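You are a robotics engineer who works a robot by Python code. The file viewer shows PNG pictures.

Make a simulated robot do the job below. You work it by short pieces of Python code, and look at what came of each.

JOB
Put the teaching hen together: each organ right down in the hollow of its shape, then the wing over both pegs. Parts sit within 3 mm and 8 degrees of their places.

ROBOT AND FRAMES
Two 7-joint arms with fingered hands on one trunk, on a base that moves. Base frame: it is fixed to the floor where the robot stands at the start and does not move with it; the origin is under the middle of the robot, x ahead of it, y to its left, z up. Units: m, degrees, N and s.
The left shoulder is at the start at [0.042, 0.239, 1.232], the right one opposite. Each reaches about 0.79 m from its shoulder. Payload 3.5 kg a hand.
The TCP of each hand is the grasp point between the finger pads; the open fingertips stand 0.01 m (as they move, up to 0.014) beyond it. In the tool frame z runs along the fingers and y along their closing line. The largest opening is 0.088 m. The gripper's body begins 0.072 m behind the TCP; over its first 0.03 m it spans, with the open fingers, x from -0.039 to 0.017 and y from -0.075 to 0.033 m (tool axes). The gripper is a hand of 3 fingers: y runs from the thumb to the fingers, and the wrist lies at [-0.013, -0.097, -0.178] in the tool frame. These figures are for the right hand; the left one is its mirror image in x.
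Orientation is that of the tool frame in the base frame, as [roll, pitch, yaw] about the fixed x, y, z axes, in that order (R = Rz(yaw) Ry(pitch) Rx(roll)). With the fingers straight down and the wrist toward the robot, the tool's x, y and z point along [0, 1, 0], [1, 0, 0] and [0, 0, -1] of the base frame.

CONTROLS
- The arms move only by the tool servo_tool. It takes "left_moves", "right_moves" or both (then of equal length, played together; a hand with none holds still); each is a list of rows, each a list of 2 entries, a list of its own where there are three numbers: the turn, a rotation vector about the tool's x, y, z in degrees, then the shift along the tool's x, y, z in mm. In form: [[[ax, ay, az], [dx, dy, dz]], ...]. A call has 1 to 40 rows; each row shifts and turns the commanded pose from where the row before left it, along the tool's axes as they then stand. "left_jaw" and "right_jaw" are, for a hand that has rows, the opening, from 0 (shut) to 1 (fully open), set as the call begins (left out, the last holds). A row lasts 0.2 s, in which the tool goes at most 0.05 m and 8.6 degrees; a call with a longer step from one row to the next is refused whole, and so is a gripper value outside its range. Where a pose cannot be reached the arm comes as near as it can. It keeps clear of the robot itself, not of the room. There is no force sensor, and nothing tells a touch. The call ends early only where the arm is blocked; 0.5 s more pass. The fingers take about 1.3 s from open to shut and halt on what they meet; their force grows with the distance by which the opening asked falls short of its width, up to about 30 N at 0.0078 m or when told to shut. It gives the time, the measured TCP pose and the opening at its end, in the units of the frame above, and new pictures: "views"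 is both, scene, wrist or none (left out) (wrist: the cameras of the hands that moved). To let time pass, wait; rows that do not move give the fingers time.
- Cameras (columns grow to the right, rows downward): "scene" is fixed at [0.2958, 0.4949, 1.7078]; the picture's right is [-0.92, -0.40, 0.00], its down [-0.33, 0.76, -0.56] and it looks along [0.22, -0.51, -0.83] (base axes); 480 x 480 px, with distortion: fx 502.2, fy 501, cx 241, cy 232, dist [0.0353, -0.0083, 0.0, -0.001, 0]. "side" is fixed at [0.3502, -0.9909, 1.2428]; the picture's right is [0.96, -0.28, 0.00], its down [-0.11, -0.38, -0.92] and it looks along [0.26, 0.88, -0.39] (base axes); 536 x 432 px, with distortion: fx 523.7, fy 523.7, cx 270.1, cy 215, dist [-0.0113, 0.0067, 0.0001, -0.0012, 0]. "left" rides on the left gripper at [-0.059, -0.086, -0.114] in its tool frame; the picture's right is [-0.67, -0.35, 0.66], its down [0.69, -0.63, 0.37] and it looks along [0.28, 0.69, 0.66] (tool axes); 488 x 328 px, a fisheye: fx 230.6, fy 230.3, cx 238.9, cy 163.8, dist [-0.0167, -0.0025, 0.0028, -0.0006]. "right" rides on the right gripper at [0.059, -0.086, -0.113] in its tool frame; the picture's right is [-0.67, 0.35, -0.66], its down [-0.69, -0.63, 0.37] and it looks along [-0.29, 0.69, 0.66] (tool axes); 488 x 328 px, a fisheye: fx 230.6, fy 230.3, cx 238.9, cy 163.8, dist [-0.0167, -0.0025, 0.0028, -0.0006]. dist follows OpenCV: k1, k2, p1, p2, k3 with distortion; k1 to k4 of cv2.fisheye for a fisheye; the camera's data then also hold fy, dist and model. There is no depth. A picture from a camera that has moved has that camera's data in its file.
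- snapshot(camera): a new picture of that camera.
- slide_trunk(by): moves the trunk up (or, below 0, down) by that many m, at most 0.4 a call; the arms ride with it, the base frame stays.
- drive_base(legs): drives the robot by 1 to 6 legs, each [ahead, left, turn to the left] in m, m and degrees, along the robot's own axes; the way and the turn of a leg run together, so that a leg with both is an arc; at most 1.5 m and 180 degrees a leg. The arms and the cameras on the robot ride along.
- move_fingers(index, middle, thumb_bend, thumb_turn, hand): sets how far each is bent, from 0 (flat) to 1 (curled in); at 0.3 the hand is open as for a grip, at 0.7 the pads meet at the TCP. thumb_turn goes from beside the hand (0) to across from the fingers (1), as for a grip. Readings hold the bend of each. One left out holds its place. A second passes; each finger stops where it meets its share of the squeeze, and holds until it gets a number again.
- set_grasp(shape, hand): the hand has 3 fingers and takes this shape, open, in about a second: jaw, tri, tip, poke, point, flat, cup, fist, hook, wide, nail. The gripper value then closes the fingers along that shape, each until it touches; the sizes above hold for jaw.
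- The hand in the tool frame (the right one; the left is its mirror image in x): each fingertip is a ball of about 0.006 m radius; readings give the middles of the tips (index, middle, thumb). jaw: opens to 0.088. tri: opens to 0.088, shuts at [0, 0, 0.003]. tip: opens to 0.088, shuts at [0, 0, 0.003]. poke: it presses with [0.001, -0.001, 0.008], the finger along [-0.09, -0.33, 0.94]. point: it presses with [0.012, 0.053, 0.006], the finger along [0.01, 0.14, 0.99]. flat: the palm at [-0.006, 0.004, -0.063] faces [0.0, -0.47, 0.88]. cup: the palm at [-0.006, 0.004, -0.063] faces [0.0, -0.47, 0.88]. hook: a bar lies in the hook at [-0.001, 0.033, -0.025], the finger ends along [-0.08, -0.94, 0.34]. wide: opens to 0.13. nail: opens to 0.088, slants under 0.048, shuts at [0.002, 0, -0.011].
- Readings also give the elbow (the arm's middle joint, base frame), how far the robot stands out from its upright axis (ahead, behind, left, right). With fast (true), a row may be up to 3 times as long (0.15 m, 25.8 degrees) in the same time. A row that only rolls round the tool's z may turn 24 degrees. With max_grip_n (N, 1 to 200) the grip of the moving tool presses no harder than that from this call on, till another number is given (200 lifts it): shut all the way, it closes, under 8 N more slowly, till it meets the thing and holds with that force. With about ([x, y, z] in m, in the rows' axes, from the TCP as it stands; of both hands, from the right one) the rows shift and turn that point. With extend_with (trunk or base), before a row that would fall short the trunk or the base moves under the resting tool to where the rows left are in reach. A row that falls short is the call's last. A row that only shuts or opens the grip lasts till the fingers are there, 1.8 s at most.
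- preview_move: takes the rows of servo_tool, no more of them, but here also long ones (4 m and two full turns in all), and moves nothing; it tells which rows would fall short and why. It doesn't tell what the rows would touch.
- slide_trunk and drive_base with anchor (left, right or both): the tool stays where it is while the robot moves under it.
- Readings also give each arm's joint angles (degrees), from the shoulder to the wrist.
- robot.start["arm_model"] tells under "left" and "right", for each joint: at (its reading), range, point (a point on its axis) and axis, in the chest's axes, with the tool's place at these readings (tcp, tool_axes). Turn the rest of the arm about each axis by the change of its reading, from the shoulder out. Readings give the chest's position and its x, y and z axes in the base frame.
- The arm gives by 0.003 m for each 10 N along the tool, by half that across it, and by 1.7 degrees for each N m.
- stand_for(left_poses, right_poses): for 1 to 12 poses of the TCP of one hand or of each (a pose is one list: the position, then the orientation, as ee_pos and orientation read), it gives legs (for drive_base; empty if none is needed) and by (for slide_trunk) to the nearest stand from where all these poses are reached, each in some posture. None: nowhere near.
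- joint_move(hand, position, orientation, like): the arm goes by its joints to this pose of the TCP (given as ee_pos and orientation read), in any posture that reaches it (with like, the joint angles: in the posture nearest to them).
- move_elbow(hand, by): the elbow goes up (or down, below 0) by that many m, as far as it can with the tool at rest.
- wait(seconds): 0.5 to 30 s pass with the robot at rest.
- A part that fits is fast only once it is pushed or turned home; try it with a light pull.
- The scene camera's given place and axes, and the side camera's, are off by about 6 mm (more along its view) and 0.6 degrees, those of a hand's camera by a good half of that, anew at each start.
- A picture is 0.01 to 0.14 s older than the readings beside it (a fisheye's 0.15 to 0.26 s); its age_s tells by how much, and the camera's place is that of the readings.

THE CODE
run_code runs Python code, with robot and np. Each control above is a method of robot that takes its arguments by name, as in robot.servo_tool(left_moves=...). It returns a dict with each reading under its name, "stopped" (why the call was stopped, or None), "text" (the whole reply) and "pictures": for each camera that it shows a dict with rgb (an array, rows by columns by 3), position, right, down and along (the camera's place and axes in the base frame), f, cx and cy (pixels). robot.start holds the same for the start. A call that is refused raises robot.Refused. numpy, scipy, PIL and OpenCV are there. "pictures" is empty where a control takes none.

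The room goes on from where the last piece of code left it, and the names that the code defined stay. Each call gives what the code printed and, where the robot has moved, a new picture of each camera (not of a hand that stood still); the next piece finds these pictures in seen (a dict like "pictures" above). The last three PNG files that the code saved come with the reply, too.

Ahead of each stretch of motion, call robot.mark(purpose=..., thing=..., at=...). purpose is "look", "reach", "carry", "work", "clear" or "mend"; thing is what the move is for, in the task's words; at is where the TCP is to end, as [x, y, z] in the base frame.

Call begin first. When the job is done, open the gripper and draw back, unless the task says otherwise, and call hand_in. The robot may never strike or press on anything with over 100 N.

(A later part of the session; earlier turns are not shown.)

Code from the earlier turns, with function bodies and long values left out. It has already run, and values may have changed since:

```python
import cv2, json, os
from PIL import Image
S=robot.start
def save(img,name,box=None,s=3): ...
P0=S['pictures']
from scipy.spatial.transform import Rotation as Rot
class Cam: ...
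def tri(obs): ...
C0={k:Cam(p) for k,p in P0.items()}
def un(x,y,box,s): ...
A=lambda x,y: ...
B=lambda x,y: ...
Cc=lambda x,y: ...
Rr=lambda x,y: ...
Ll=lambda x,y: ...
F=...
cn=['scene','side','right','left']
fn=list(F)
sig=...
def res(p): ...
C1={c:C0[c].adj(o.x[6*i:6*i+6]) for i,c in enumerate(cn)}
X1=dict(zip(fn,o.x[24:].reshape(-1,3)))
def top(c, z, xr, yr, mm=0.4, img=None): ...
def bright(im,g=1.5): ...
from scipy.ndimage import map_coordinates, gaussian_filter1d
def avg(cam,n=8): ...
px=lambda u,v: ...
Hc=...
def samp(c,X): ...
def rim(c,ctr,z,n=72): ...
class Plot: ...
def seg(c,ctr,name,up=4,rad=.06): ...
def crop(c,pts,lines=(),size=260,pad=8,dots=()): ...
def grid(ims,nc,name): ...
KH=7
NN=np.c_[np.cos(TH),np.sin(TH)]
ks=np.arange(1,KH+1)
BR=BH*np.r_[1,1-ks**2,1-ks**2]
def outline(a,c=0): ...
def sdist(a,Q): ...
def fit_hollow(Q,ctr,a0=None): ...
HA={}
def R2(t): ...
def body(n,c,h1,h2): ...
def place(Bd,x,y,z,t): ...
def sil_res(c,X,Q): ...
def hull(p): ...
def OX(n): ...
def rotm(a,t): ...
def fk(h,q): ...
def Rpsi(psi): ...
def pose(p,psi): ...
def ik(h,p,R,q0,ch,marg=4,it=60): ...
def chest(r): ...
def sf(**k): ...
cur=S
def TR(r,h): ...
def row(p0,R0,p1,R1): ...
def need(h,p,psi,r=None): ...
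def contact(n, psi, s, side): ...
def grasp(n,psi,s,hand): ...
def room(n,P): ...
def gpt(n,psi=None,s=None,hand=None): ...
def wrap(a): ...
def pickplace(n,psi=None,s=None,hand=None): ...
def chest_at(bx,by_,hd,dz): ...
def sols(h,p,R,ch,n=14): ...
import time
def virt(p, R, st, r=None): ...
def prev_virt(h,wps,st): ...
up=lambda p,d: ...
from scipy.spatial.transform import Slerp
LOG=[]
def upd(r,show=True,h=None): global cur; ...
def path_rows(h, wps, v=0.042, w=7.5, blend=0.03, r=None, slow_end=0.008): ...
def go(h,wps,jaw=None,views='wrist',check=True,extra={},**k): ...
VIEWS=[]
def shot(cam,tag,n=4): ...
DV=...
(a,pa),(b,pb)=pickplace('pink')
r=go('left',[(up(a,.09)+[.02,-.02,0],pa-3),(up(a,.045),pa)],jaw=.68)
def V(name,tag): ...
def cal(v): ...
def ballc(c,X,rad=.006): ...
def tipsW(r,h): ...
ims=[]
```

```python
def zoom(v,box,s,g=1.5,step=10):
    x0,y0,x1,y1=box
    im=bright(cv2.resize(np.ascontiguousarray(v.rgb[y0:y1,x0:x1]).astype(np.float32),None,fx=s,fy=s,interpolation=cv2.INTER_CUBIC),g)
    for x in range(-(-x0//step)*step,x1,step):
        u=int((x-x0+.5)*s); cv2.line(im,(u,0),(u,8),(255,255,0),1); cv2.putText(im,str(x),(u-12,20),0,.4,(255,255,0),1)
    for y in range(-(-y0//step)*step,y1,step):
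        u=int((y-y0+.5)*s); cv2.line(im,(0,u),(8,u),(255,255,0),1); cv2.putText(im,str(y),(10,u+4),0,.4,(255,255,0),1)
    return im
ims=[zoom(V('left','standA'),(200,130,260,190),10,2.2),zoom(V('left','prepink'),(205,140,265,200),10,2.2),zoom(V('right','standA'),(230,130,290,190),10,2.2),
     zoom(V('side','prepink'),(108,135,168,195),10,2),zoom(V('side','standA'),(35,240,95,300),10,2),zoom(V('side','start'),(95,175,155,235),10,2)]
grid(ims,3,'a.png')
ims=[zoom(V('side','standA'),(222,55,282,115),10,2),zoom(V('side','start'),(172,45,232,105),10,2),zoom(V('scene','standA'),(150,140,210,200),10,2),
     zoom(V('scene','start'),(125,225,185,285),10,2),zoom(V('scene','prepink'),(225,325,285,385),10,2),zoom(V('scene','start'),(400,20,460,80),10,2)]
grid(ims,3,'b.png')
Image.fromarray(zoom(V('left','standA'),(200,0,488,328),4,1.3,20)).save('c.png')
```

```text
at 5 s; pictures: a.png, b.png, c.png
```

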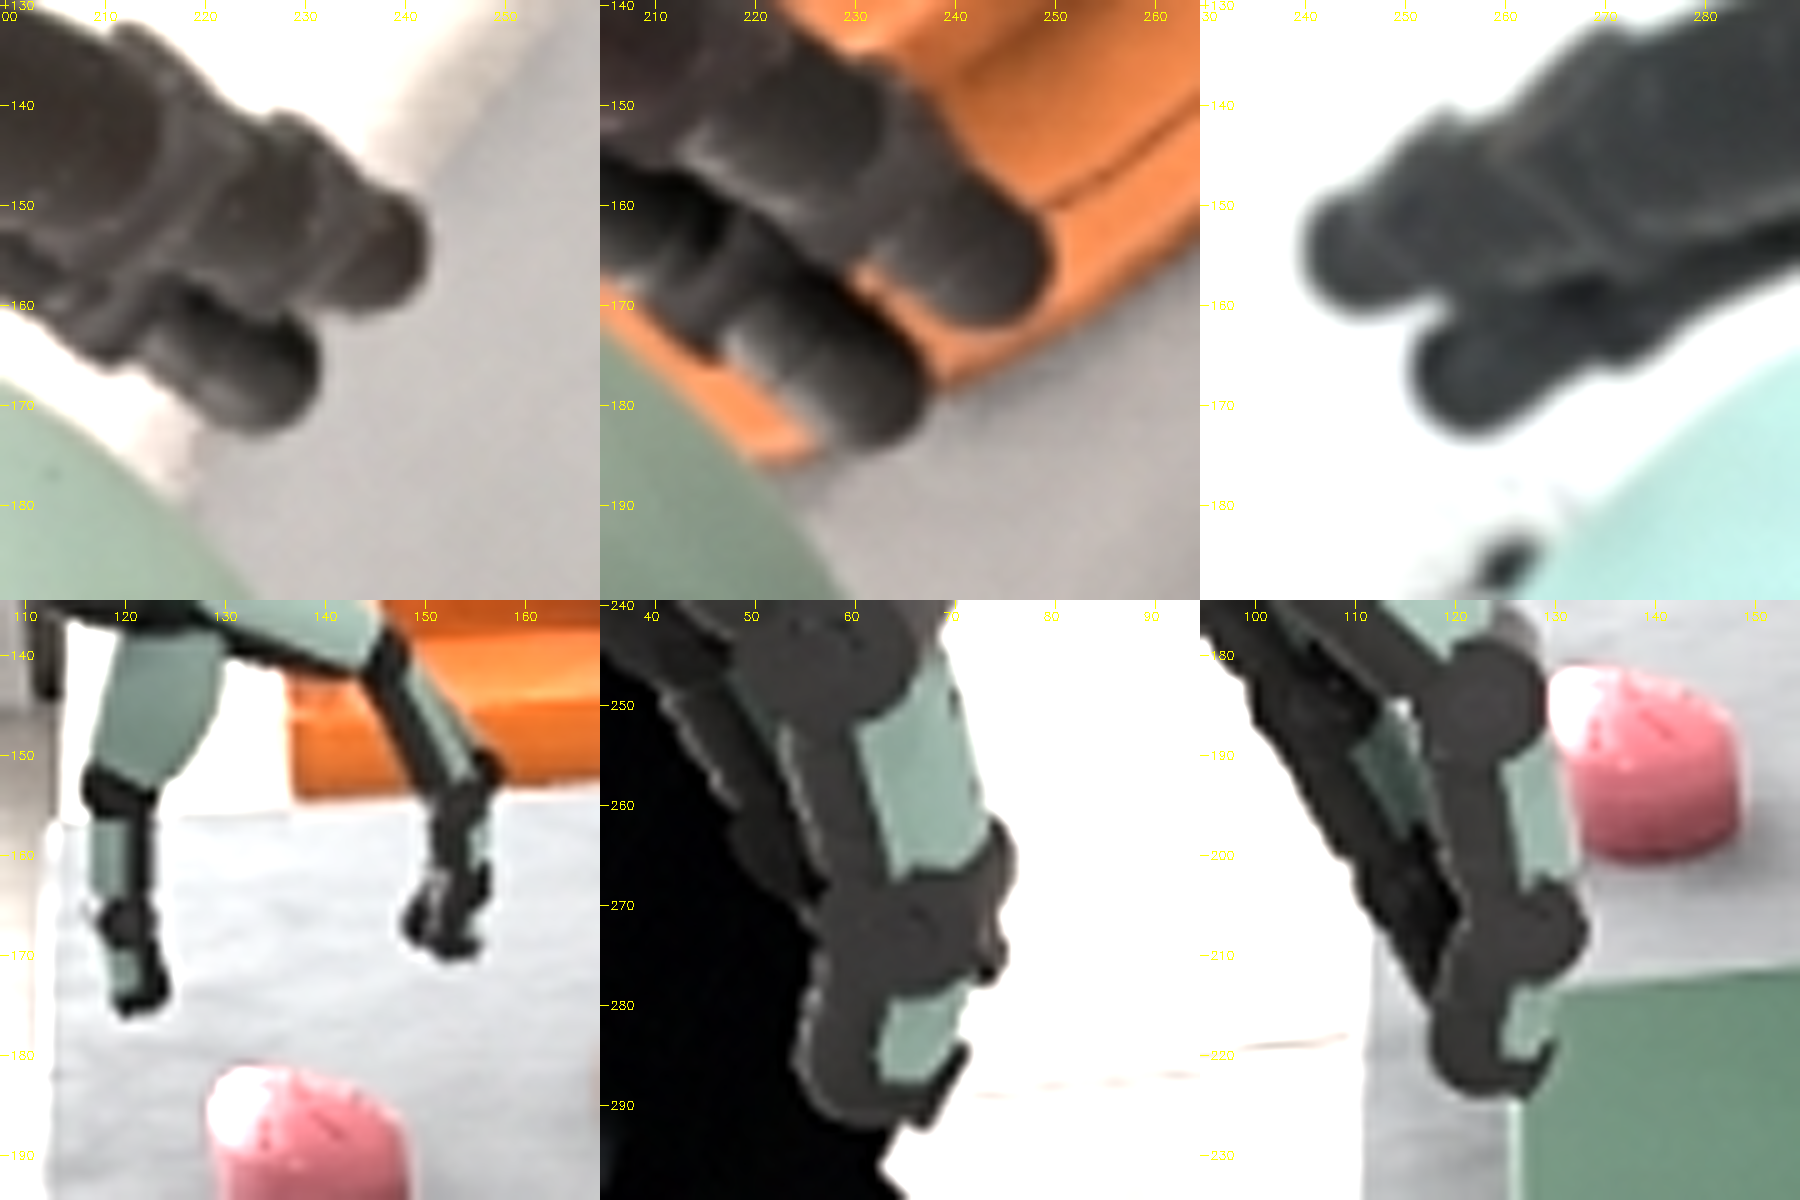

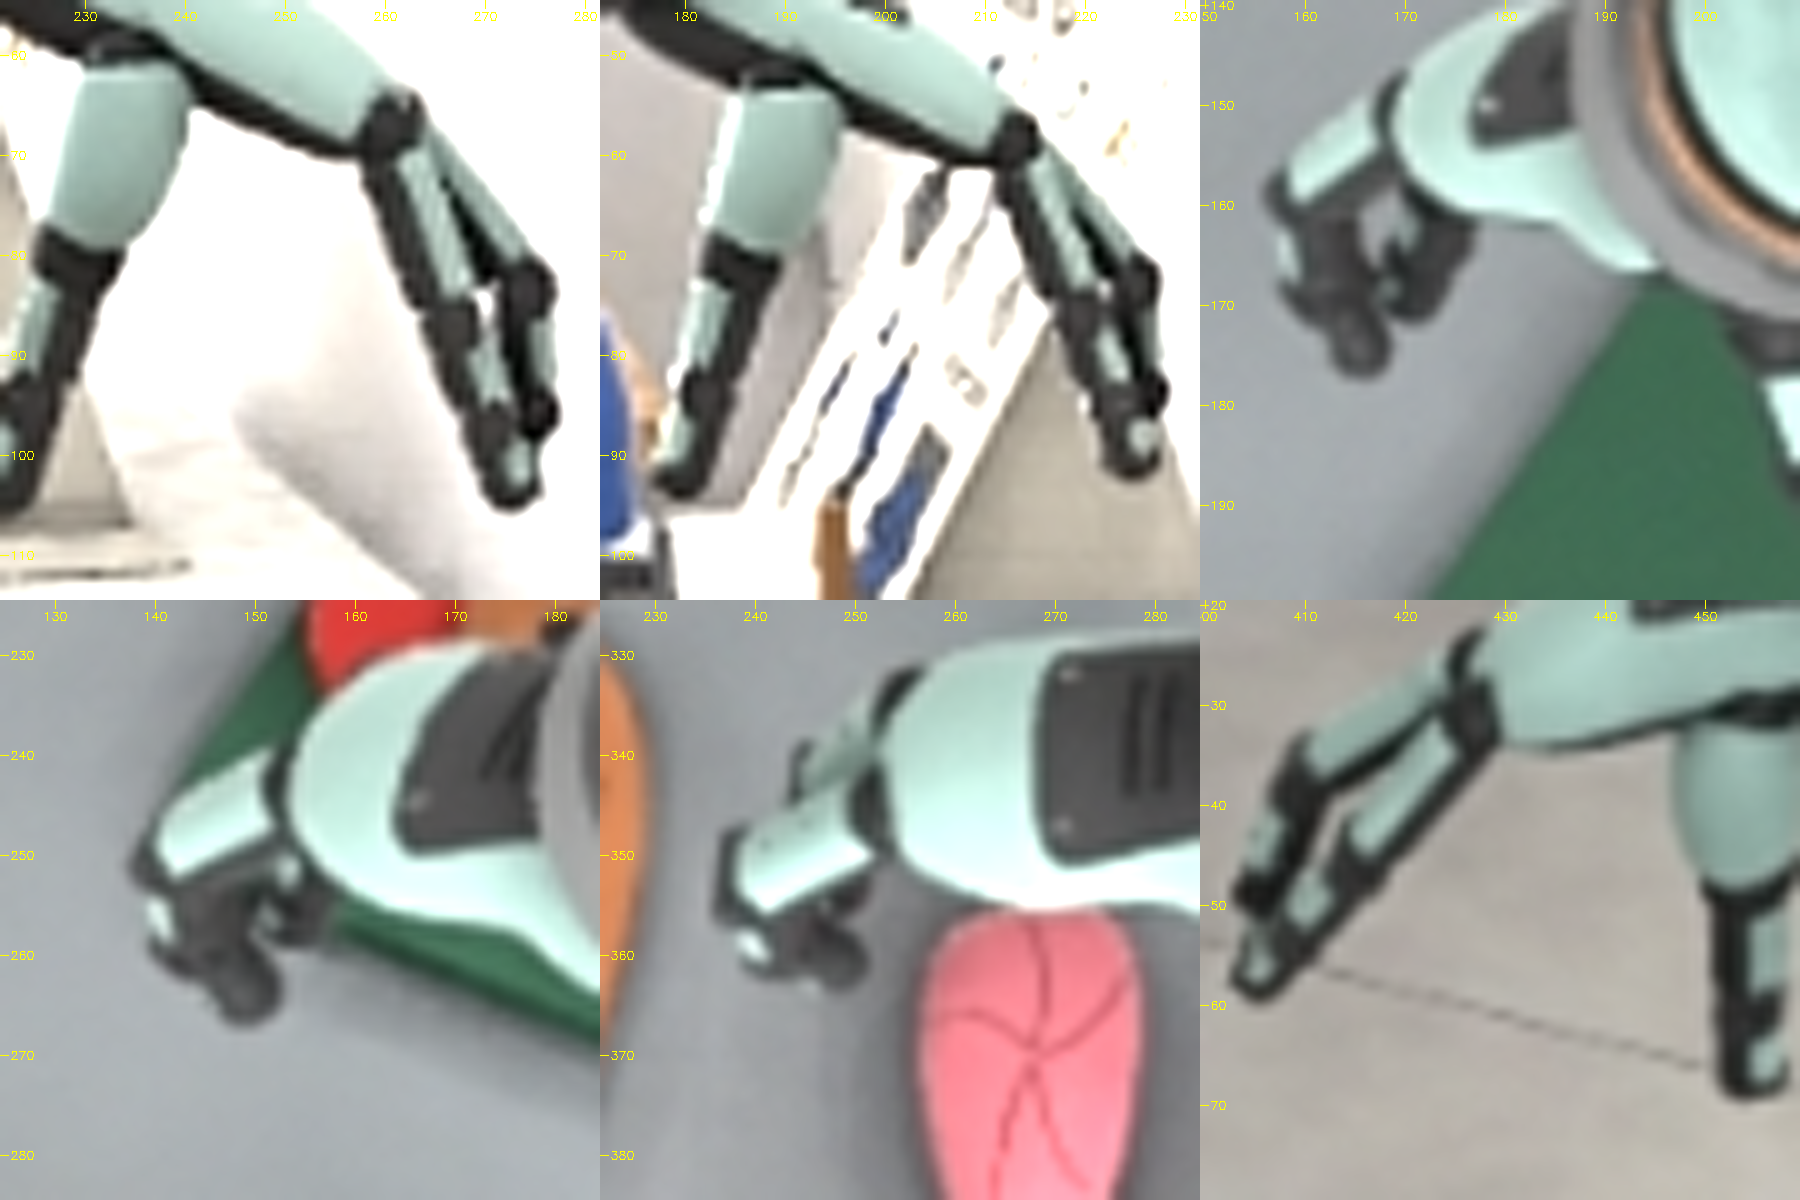

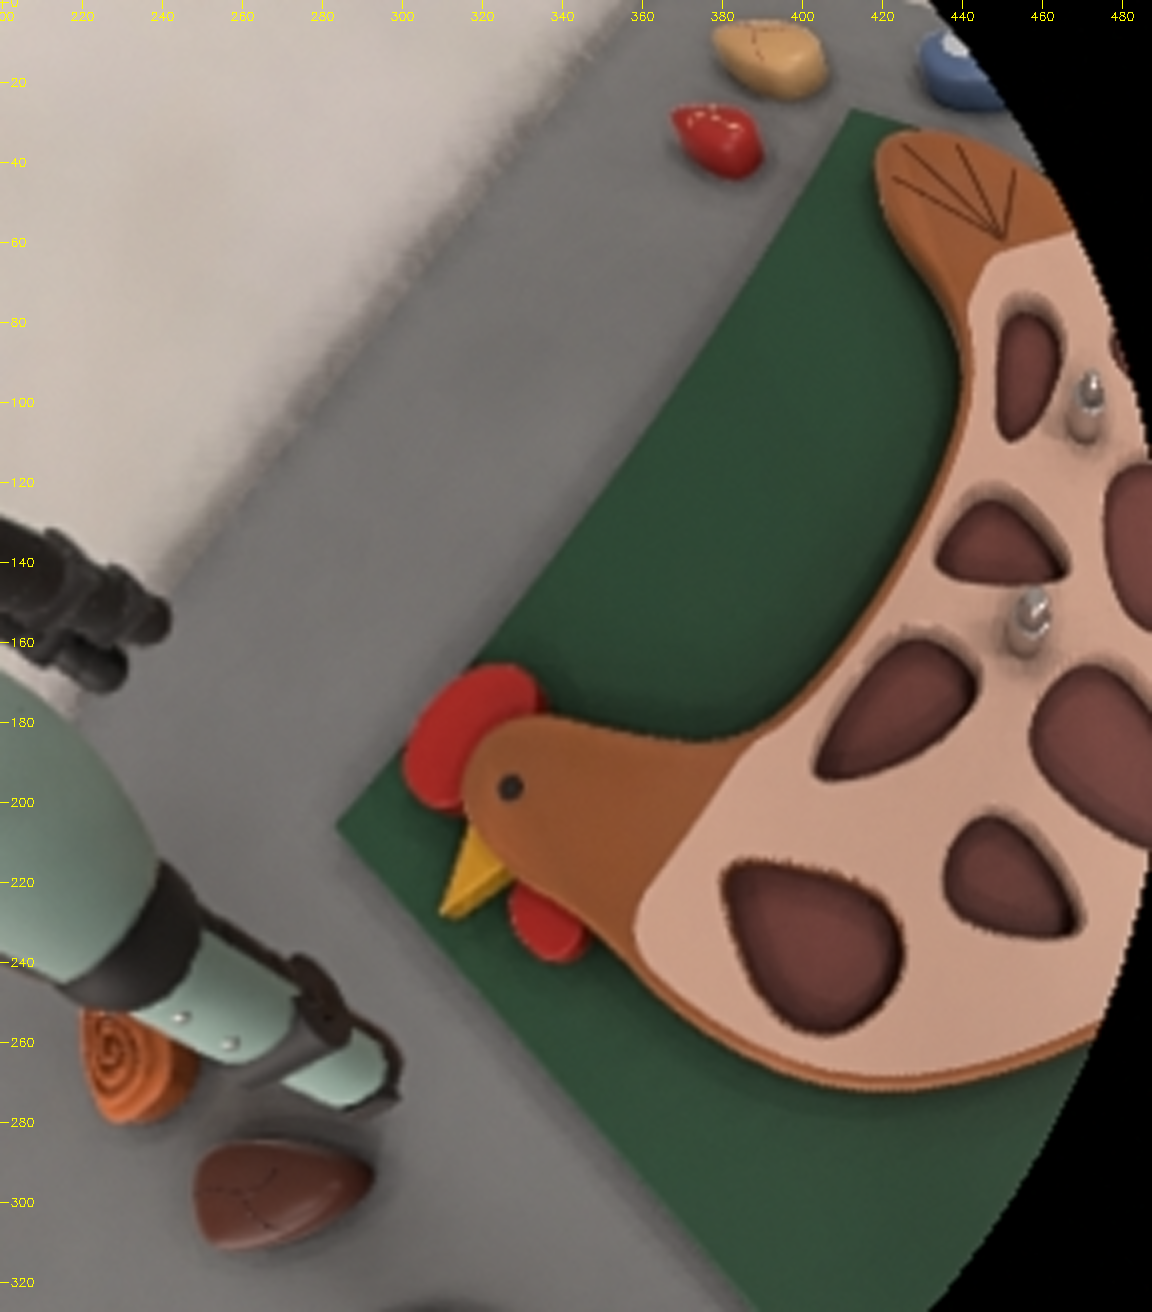

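```python
PR={}   # parameters
PRI={}  # priors (mean, sigma)
def addp(k,val,sg=None,mean=None):
    PR[k]=np.array(val,float).ravel().copy()
    if sg is not None: PRI[k]=(np.array(val if mean is None else mean,float).ravel().copy(),np.broadcast_to(np.array(sg,float),PR[k].shape).copy())
def solve(blocks,free,it=6,verbose=False):
    idx={};n=0
    for k in free: idx[k]=slice(n,n+len(PR[k])); n+=len(PR[k])
    blocks=[b for b in blocks if any(k in idx for k in b[1])]
    for _ in range(it):
        H=np.zeros((n,n));g=np.zeros(n);cost=0
        for f,keys,rob in blocks:
            a=[PR[k] for k in keys]; r=f(*a)
            if len(r)==0: continue
            w=1/(1+(r/rob)**2) if rob else np.ones(len(r)); cost+=(w*r*r).sum()
            J=[];I=[]
            for j,k in enumerate(keys):
                if k not in idx: continue
                for m in range(len(a[j])):
                    b=list(a); b[j]=a[j].copy(); b[j][m]+=2e-6; J.append((f(*b)-r)/2e-6); I.append(idx[k].start+m)
            J=np.array(J); H[np.ix_(I,I)]+=(J*w)@J.T; g[I]+=(J*w)@r
        for k in free:
            if k in PRI:
                m,s=PRI[k]; sl=idx[k]; H[sl,sl]+=np.diag(1/s**2); g[sl]+=(PR[k]-m)/s**2
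        d=-np.linalg.solve(H+np.diag(np.diag(H))*1e-6+np.eye(n)*1e-3,g)
        for k in free: PR[k]=PR[k]+d[idx[k]]
        if verbose: print('cost %.0f step %.5f'%(cost,np.abs(d).max()))
        if np.abs(d).max()<2e-5: break
    Cv=np.linalg.inv(H+np.eye(n)*1e-3); return {k:np.sqrt(np.diag(Cv)[idx[k]]) for k in free}
for k in cn: addp('cam_'+k,DV[k],sig[k],np.zeros(6))
def vk(v):
    if v.name in('scene','side'): k='v_none'
    else: k='v_%s_%s'%(v.name,v.tag)
    if k not in PR: addp(k,np.zeros(6),np.r_[[.0005]*3,[np.radians(.1)]*3])
    return k
def cal(v): return v.adj(PR['cam_'+v.name]+PR[vk(v)])
def blk(v,f,keys,rob=2.): return (lambda a,b,*x:f(v.adj(a+b),*x),['cam_'+v.name,vk(v)]+keys,rob)
# point features
PB=[]
for n in fn:
    addp('pt_'+n,X1[n])
    for c,uv in F[n].items():
        if (n,c) in [('boardNR','side'),('peg1','right')]: continue
        PB.append(blk(V(c,'start'),lambda c,X,uv=np.array(uv):(c.proj(X)-uv)/.5,['pt_'+n]))
def addpt(n,v,uv,s=.5):
    if 'pt_'+n not in PR: addp('pt_'+n,cal(v).onz(np.array(uv,float),.81))
    PB.append(blk(v,lambda c,X,uv=np.array(uv):(c.proj(X)-uv)/s,['pt_'+n]))
LA=lambda x,y:un(x,y,(200,0),4)
for n,uv in {'eye':LA(511,788),'tail':LA(1004,239),'boardFR':LA(852,109),'boardFL':LA(335,826)}.items(): addpt(n,V('left','standA'),uv)
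addpt('boardFL',V('left','start'),Ll(415,459))
addp('tipoff',[0,0,0],.0008)
TB=[]
def addtip(v,h,i,uv,s=.5):
    def f(c,off):
        p,R=TR(v.r,h); return (c.proj(p+R@(np.array(v.r[h+'_fingertips'][i])+off*[1 if h=='right' else -1,1,1]))-np.array(uv))/s
    if v.name==h: TB.append((lambda a,off:f(v.adj(a),off),['cam_'+h,'tipoff'],3.))
    else: TB.append(blk(v,f,['tipoff'],3.))
for a_ in [(V('left','standA'),'left',0,(236,154.5)),(V('left','standA'),'left',1,(225,166.5)),(V('left','prepink'),'left',0,(243,165.5)),(V('left','prepink'),'left',1,(230.7,177.8)),
 (V('right','standA'),'right',0,(246,154.7)),(V('right','standA'),'right',1,(257,166.7)),(V('side','standA'),'right',1,(60,286.5),1.),(V('side','start'),'right',1,(122.8,218.8),1.),
 (V('side','standA'),'left',0,(272.3,102.5)),(V('side','start'),'left',0,(224.5,89.7)),(V('scene','standA'),'left',1,(165.5,174.3)),(V('scene','standA'),'left',0,(170.7,169)),
 (V('scene','start'),'left',1,(149.2,263.8)),(V('scene','prepink'),'left',1,(248.3,360.5)),(V('scene','start'),'right',0,(405.3,57))]: addtip(*a_)
def dark_centroid(v,uv,rad):
    g=v.rgb[...,0].astype(float)
    for _ in range(3):
        yy,xx=np.mgrid[int(uv[1])-rad-2:int(uv[1])+rad+3,int(uv[0])-rad-2:int(uv[0])+rad+3]; rr=np.hypot(xx-uv[0],yy-uv[1]); G=g[yy,xx]
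        bg=np.median(G[(rr>rad-1)&(rr<rad+1)]); w=np.clip((bg-G)/(bg-G[rr<rad].min())-.25,0,.5)*(rr<rad); uv=np.array([(w*xx).sum(),(w*yy).sum()])/w.sum()
    return uv
v=V('left','prepink'); uv=dark_centroid(v,np.array([271.,123.]),7); print(uv,cal(v).proj(PR['pt_wh1'])); addpt('wh1',v,uv)
def allfree(): return [k for k in PR if k!='v_none']
sd=solve(PB+TB,allfree(),8,True)
def showcams():
    for k in cn: print(k,(PR['cam_'+k][:3]*1000).round(1),np.degrees(PR['cam_'+k][3:]).round(2))
showcams(); print(PR['tipoff'])
for k in PR:
    if k.startswith('pt_'): print(k,PR[k],(sd[k]*1000).round(1))
    if k.startswith('v_'): print(k,(PR[k][:3]*1000).round(2),np.degrees(PR[k][3:]).round(2))
print([np.round(b[0](*[PR[k] for k in b[1]]),1).tolist() for b in TB])
```

```text
[270.9171 122.6632] [271.6287 123.3249]
cost 142 step 0.00598
cost 45 step 0.00068
cost 33 step 0.00027
cost 32 step 0.00011
cost 32 step 0.00004
cost 32 step 0.00002
scene [-3.2 -2.2  2.3] [-0.57  0.41 -0.3 ]
side [ 0.9 -2.5  0.8] [ 0.17 -0.37 -0.12]
right [ 0.7  1.2 -1.6] [-0.16 -0.04 -0.19]
left [-3.9  1.7  0. ] [ 0.3   0.13 -0.21]
[0.001  0.0002 0.0005]
pt_boardNR [ 0.3371 -0.4004  0.8148] [1.3 1.1 2.1]
v_none [0. 0. 0.] [0. 0. 0.]
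v_right_start [ 0.09 -0.2  -0.07] [-0.06 -0.02 -0.02]
pt_boardFR [ 0.7178 -0.4139  0.8125] [1.4 1.2 1.4]
pt_tail [ 0.6046 -0.3315  0.8383] [1.2 1.  1.2]
pt_peg1 [ 0.5425 -0.2523  0.8722] [1.1 1.3 1.2]
pt_peg2 [ 0.5306 -0.1651  0.8728] [1.1 1.1 1.2]
pt_lab1 [ 0.348  -0.39    0.8153] [1.  1.  1.3]
pt_lab2 [ 0.3734 -0.3908  0.8151] [1.  1.  1.3]
pt_lab3 [ 0.3776 -0.2604  0.815 ] [1.1 1.1 1.3]
pt_lab4 [ 0.3518 -0.2594  0.8149] [1.  1.1 1.3]
pt_wh1 [0.5038 0.1909 0.8068] [1.1 0.9 1.3]
v_left_start [ 0.09  0.07 -0.16] [ 0.02 -0.03 -0.  ]
pt_wh2 [0.4834 0.28   0.8062] [1.1 1.1 1.7]
pt_eye [ 0.6647 -0.0084  0.8382] [1.2 0.9 1.4]
pt_spiral [0.7327 0.2104 0.8302] [2.  1.2 2.8]
pt_tabFR [ 0.9162 -0.555   0.8012] [3.  2.7 2.9]
pt_wl1 [0.5119 0.3038 0.8068] [1.2 1.2 2.3]
pt_wl2 [0.474  0.2685 0.8068] [1.2 1.1 2.3]
pt_wl3 [0.4807 0.1758 0.8065] [1.2 1.  2.9]
pt_wl4 [0.5217 0.1787 0.8055] [1.2 1.  2.9]
v_left_standA [ 0.12 -0.03  0.14] [ 0.02 -0.   -0.02]
pt_boardFL [0.7316 0.0575 0.8133] [2.9 1.1 3.9]
v_left_prepink [0.05 0.06 0.  ] [ 0.01 -0.01 -0.  ]
[[-1.0, -0.0], [0.5, -0.6], [-0.0, 1.7], [-0.3, -0.8], [0.9, 0.1], [-1.1, 0.4], [0.0, -1.6], [0.5, 1.4], [0.7, -0.3], [-0.2, 0.4], [-0.4, 0.4], [-0.6, 0.3], [0.9, -0.6], [0.3, -0.2], [0.9, 0.3]]
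at 5 s; pictures: none, as the robot has not moved
```

```python
from scipy.spatial import cKDTree
addp('zt',[.8385],.004); addp('zb',[.8145],.004); addp('ztab',[.8025],.003)
for n in HA:
    a=HA[n].copy(); a[1]=.001; a[1+KH]=.0; a[1]=-.0005; a[1+KH]=.0015
    addp('h_'+n,a,np.r_[.01,.1/ks**2,.1/ks**2],np.r_[.025,np.zeros(2*KH)])
HC0={n:Hc[n].copy() for n in Hc}
def prof(v,uv,nrm,t):
    P=uv[:,None,:]+nrm[:,None,:]*t[None,:,None]
    return cv2.remap(v.rgb.astype(np.float32),P[...,0].astype(np.float32),P[...,1].astype(np.float32),cv2.INTER_CUBIC)
def inview(v,uv,m=5):
    H_,W_=v.rgb.shape[:2]; ok=(uv[:,0]>m)&(uv[:,0]<W_-m)&(uv[:,1]>m)&(uv[:,1]<H_-m)
    if v.fish: ok&=np.hypot(uv[:,0]-243.5,uv[:,1]-163.5)<240
    return ok
def edge_search(v,uv,nrm,rng_,score,check,mins):
    t=np.arange(-rng_-4,rng_+4.01,.125); I=prof(v,uv,nrm,t); D=gaussian_filter1d(I,5,axis=1,order=1)*8
    s=score(D,I); m=np.abs(t)<=rng_; j=np.where(m,s,-1e9).argmax(1); ar=np.arange(len(uv))
    off=20 if v.name=='right' else 14
    ok=inview(v,uv)&(np.abs(t[j])<rng_-.2)&(s[ar,j]>mins)&check(I[ar,j-off],I[ar,j+off])
    return uv+nrm*t[j][:,None],ok,s[ar,j]
def img_normals(c,P,N,z):
    X=np.c_[P,np.full(len(P),z)]; uv=c.proj(X); T=np.c_[-N[:,1],N[:,0],np.zeros(len(P))]
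    tg=c.proj(X+T*1e-4)-uv; tg/=np.linalg.norm(tg,axis=1,keepdims=True); nr=np.c_[tg[:,1],-tg[:,0]]
    dn=(c.proj(X+np.c_[N,np.zeros(len(P))]*1e-4)-uv)/1e-4; sc=(dn*nr).sum(1); nr*=np.sign(sc)[:,None]
    return uv,nr,np.abs(sc)
def even(P,step):
    Pc=np.vstack([P,P[:1]]); s=np.r_[0,np.cumsum(np.linalg.norm(np.diff(Pc,axis=0),axis=1))]; u=np.arange(0,s[-1],step)
    Q=np.c_[np.interp(u,s,Pc[:,0]),np.interp(u,s,Pc[:,1])]; T=np.roll(Q,-1,0)-np.roll(Q,1,0); T/=np.linalg.norm(T,axis=1,keepdims=True)
    N=np.c_[T[:,1],-T[:,0]]
    if (Q[:,0]*np.roll(Q[:,1],-1)-Q[:,1]*np.roll(Q[:,0],-1)).sum()<0: N=-N
    return Q,N
def ispink(c): s=c.sum(-1)+1e-6; return (c[:,0]/s>.365)&(c[:,0]/s<.46)&(c[:,2]/s>.245)&(c[:,1]/s>.295)&(c[:,0]>70)
def warm(c): return (c[:,0]>1.13*c[:,1])&(c[:,0]>35)
BLOCK=[]  # functions giving convex 3D bodies that hide the hen
def hidden(v,c,uv,extra=(),m=2.5):
    hid=np.zeros(len(uv),bool)
    pegs=[np.array([[PR['pt_'+k][0]+.0075*a,PR['pt_'+k][1]+.0075*b,z] for a,b in NN[::15] for z in(.838,.875)]) for k in('peg1','peg2')]
    for X in pegs+list(extra)+list(getattr(v,'occ',[])): hid|=sil_res(c,X,uv)<m
    return hid
EB={}; EP={}
def rim_obs(v,rng_=2.5,skip=()):
    c=cal(v)
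    for n in HA:
        key=(v.name,v.tag,'h_'+n); EB.pop(key,None); EP.pop(key,None)
        if n in skip or n in getattr(v,'filled',()): continue
        P,N=even(outline(PR['h_'+n]),.003); uv,nr,sc=img_normals(c,P+HC0[n],N,PR['zt'][0])
        q,ok,s=edge_search(v,uv,nr,rng_,lambda D,I:D[...,1]+.5*D[...,2],lambda a,b:warm(a)&ispink(b),5)
        ok&=~hidden(v,c,uv)
        if ok.sum()<6: continue
        q,sc,s=q[ok],sc[ok],s[ok]; sg=np.hypot(.3*np.sqrt(np.maximum(1,25/s))/sc,.0003)*1.5
        EB[key]=blk(v,lambda c,z,a,q=q,sg=sg,n=n:sdist(a,c.onz(q,z[0])[:,:2]-HC0[n])/sg,['zt','h_'+n],1.5); EP[key]=q
# pink border from the scene picture
v=V('scene','prepink'); xr,yr=(.38,.64),(-.38,.03); im=top(cal(v),.8385,xr,yr,.5)
m=(im[...,2]>62)&(im[...,0]>1.12*im[...,1]); cs,_=cv2.findContours(m.astype(np.uint8),cv2.RETR_EXTERNAL,cv2.CHAIN_APPROX_NONE); cc=max(cs,key=len)[:,0].astype(float)
Pb=np.c_[xr[1]-cc[:,1]*.0005,yr[1]-cc[:,0]*.0005]; Pb=gaussian_filter1d(Pb,4,axis=0,mode='wrap')
BP,BN=even(Pb,.001); NB=90
ub=np.arange(len(BP))*NB/len(BP); BW=np.zeros((len(BP),NB)); i0=np.floor(ub).astype(int); BW[np.arange(len(BP)),i0]=1-(ub-i0); BW[np.arange(len(BP)),(i0+1)%NB]=ub-i0
addp('border',np.zeros(NB),.002)
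def border_obs(v,rng_=2.5):
    c=cal(v); key=(v.name,v.tag,'border'); EB.pop(key,None); EP.pop(key,None); I=np.arange(0,len(BP),5)
    uv,nr,sc=img_normals(c,BP[I]+BN[I]*(BW[I]@PR['border'])[:,None],BN[I],PR['zt'][0])
    q,ok,s=edge_search(v,uv,nr,rng_,lambda D,I:-D[...,2],lambda a,b:ispink(a)&(b[:,0]>1.5*b[:,2]),5); ok&=~hidden(v,c,uv)
    if ok.sum()<6: return
    q,sc,I=q[ok],sc[ok],I[ok]; sg=np.hypot(.3/sc,.0002)*1.5
    EB[key]=blk(v,lambda c,z,b,q=q,sg=sg,I=I:(((c.onz(q,z[0])[:,:2]-BP[I])*BN[I]).sum(1)-BW[I]@b)/sg,['zt','border'],1.5); EP[key]=q
lab=np.array([PR['pt_lab%d'%i][:2] for i in(1,2,3,4)]); addp('label',[*lab.mean(0),np.radians(-1.75),.0129,.0652],[.01,.01,.1,.002,.002])
addp('board',[.5347,-.1715,np.radians(-1.75),.1903,.2358],[.01,.01,.1,.005,.005])
def isgreen(c): return (c[:,1]>1.25*c[:,0])&(c[:,1]<85)&(c[:,1]>1.08*c[:,2])
def rect_obs(v,k,rng_=2.5):
    c=cal(v); key=(v.name,v.tag,k); EB.pop(key,None); EP.pop(key,None); p=PR[k]; P=[];N=[]
    for ax in(0,1):
        for sg_ in(-1,1):
            for t in np.arange(-p[4-ax]+.005,p[4-ax]-.004,.005 if k=='label' else .012):
                a=np.zeros(2);a[ax]=sg_*p[3+ax];a[1-ax]=t;b=np.zeros(2);b[ax]=sg_;P.append(a);N.append(b)
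    P=np.array(P);N=np.array(N); Pw=P@R2(p[2]).T+p[:2]; Nw=N@R2(p[2]).T
    uv,nr,sc=img_normals(c,Pw,Nw,PR['zb'][0])
    if k=='label': q,ok,s=edge_search(v,uv,nr,rng_,lambda D,I:-D[...,0],lambda a,b:(a[:,0]>80)&(a[:,1]<1.1*a[:,0])&(b[:,1]>1.15*b[:,0]),8)
    else:
        q,ok,s=edge_search(v,uv,nr,rng_,lambda D,I:D[...,0],lambda a,b:isgreen(a)&(np.abs(b[:,0]/(b[:,1]+1e-6)-.97)<.12)&(b[:,0]>45),5); ok&=((c.pos[:2]-Pw)*Nw).sum(1)<-.02
    if ok.sum()<6: return
    q,sc,N=q[ok],sc[ok],N[ok]; sg=np.hypot(.3/sc,.0002)*1.5
    EB[key]=blk(v,lambda c,z,p,q=q,sg=sg,N=N:((((c.onz(q,z[0])[:,:2]-p[:2])@R2(p[2]))*N).sum(1)-np.abs(N)@p[3:5])/sg,['zb',k],1.5); EP[key]=q
def map_obs(v,rng_=2.5): rim_obs(v,rng_); border_obs(v,rng_); rect_obs(v,'label',rng_); rect_obs(v,'board',rng_)
SB=[((lambda a:np.minimum(BR@a-.004,0)/.003),['h_'+n],0) for n in HA]
SB+=[((lambda z,X:(X[2:]-z)/.0007),['zb','pt_'+n],0) for n in['lab1','lab2','lab3','lab4','boardFR','boardNR','boardFL']]
SB+=[((lambda z,X:(X[2:]-z)/.0007),['zt','pt_tail'],0),((lambda z,X:(X[2:]-z)/.001),['ztab','pt_tabFR'],0)]
MV=[V('scene','prepink'),V('side','prepink'),V('left','start'),V('left','standA'),V('left','prepink'),V('right','start'),V('right','standA')]
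t0=time.time()
for rg_ in(3.5,2.5):
    for v in MV: map_obs(v,rg_)
    sd=solve(PB+TB+SB+list(EB.values()),allfree(),4,True)
print(time.time()-t0); showcams(); print(PR['zt'],PR['zb'],PR['ztab'],sd['zt'],PR['board'],PR['label'],PR['tipoff'])
def overlay(v,s=3,box=None,extra=(),g=1.3):
    c=cal(v); H_,W_=v.rgb.shape[:2]; box=box or (0,0,W_,H_); im=zoom(v,box,s,g,20); f=lambda uv:((uv-box[:2]+.5)*s-.5)
    for n in HA: cv2.polylines(im,[(f(c.proj(np.c_[outline(PR['h_'+n])+HC0[n],np.full(120,PR['zt'][0])]))*16).astype(np.int32)],True,(0,255,0),1,cv2.LINE_AA,4)
    for uv,cl in extra: cv2.polylines(im,[(f(uv)*16).astype(np.int32)],True,cl,1,cv2.LINE_AA,4)
    for k,q in EP.items():
        if k[:2]==(v.name,v.tag):
            for u in f(q): cv2.circle(im,(int(u[0]*16),int(u[1]*16)),22,(0,255,255),-1,cv2.LINE_AA,4)
    return im
Image.fromarray(overlay(V('left','standA'),5,(270,10,488,300))).save('a.png')
Image.fromarray(overlay(V('scene','prepink'),6,(135,100,385,325))).save('b.png')
Image.fromarray(overlay(V('side','prepink'),6,(120,190,400,360))).save('c.png')
```

```text
cost 2075 step 0.00351
cost 1022 step 0.00082
cost 980 step 0.00023
cost 960 step 0.00018
cost 883 step 0.00038
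cost 870 step 0.00021
cost 867 step 0.00008
cost 867 step 0.00007
5.807672739028931
scene [-4.2 -3.7  1.8] [-0.47  0.36 -0.3 ]
side [ 1.3  0.1 -1.1] [ 0.01 -0.37 -0.01]
right [ 0.6  1.7 -2.3] [-0.29 -0.13  0.09]
left [-4.2  1.   1.2] [ 0.45  0.05 -0.27]
[0.8382] [0.8136] [0.8033] [0.0008] [ 0.5353 -0.1723 -0.0281  0.1906  0.2356] [ 0.3627 -0.325  -0.0281  0.0135  0.0656] [0.001  0.0004 0.0004]
at 5 s; pictures: a.png, b.png, c.png
```

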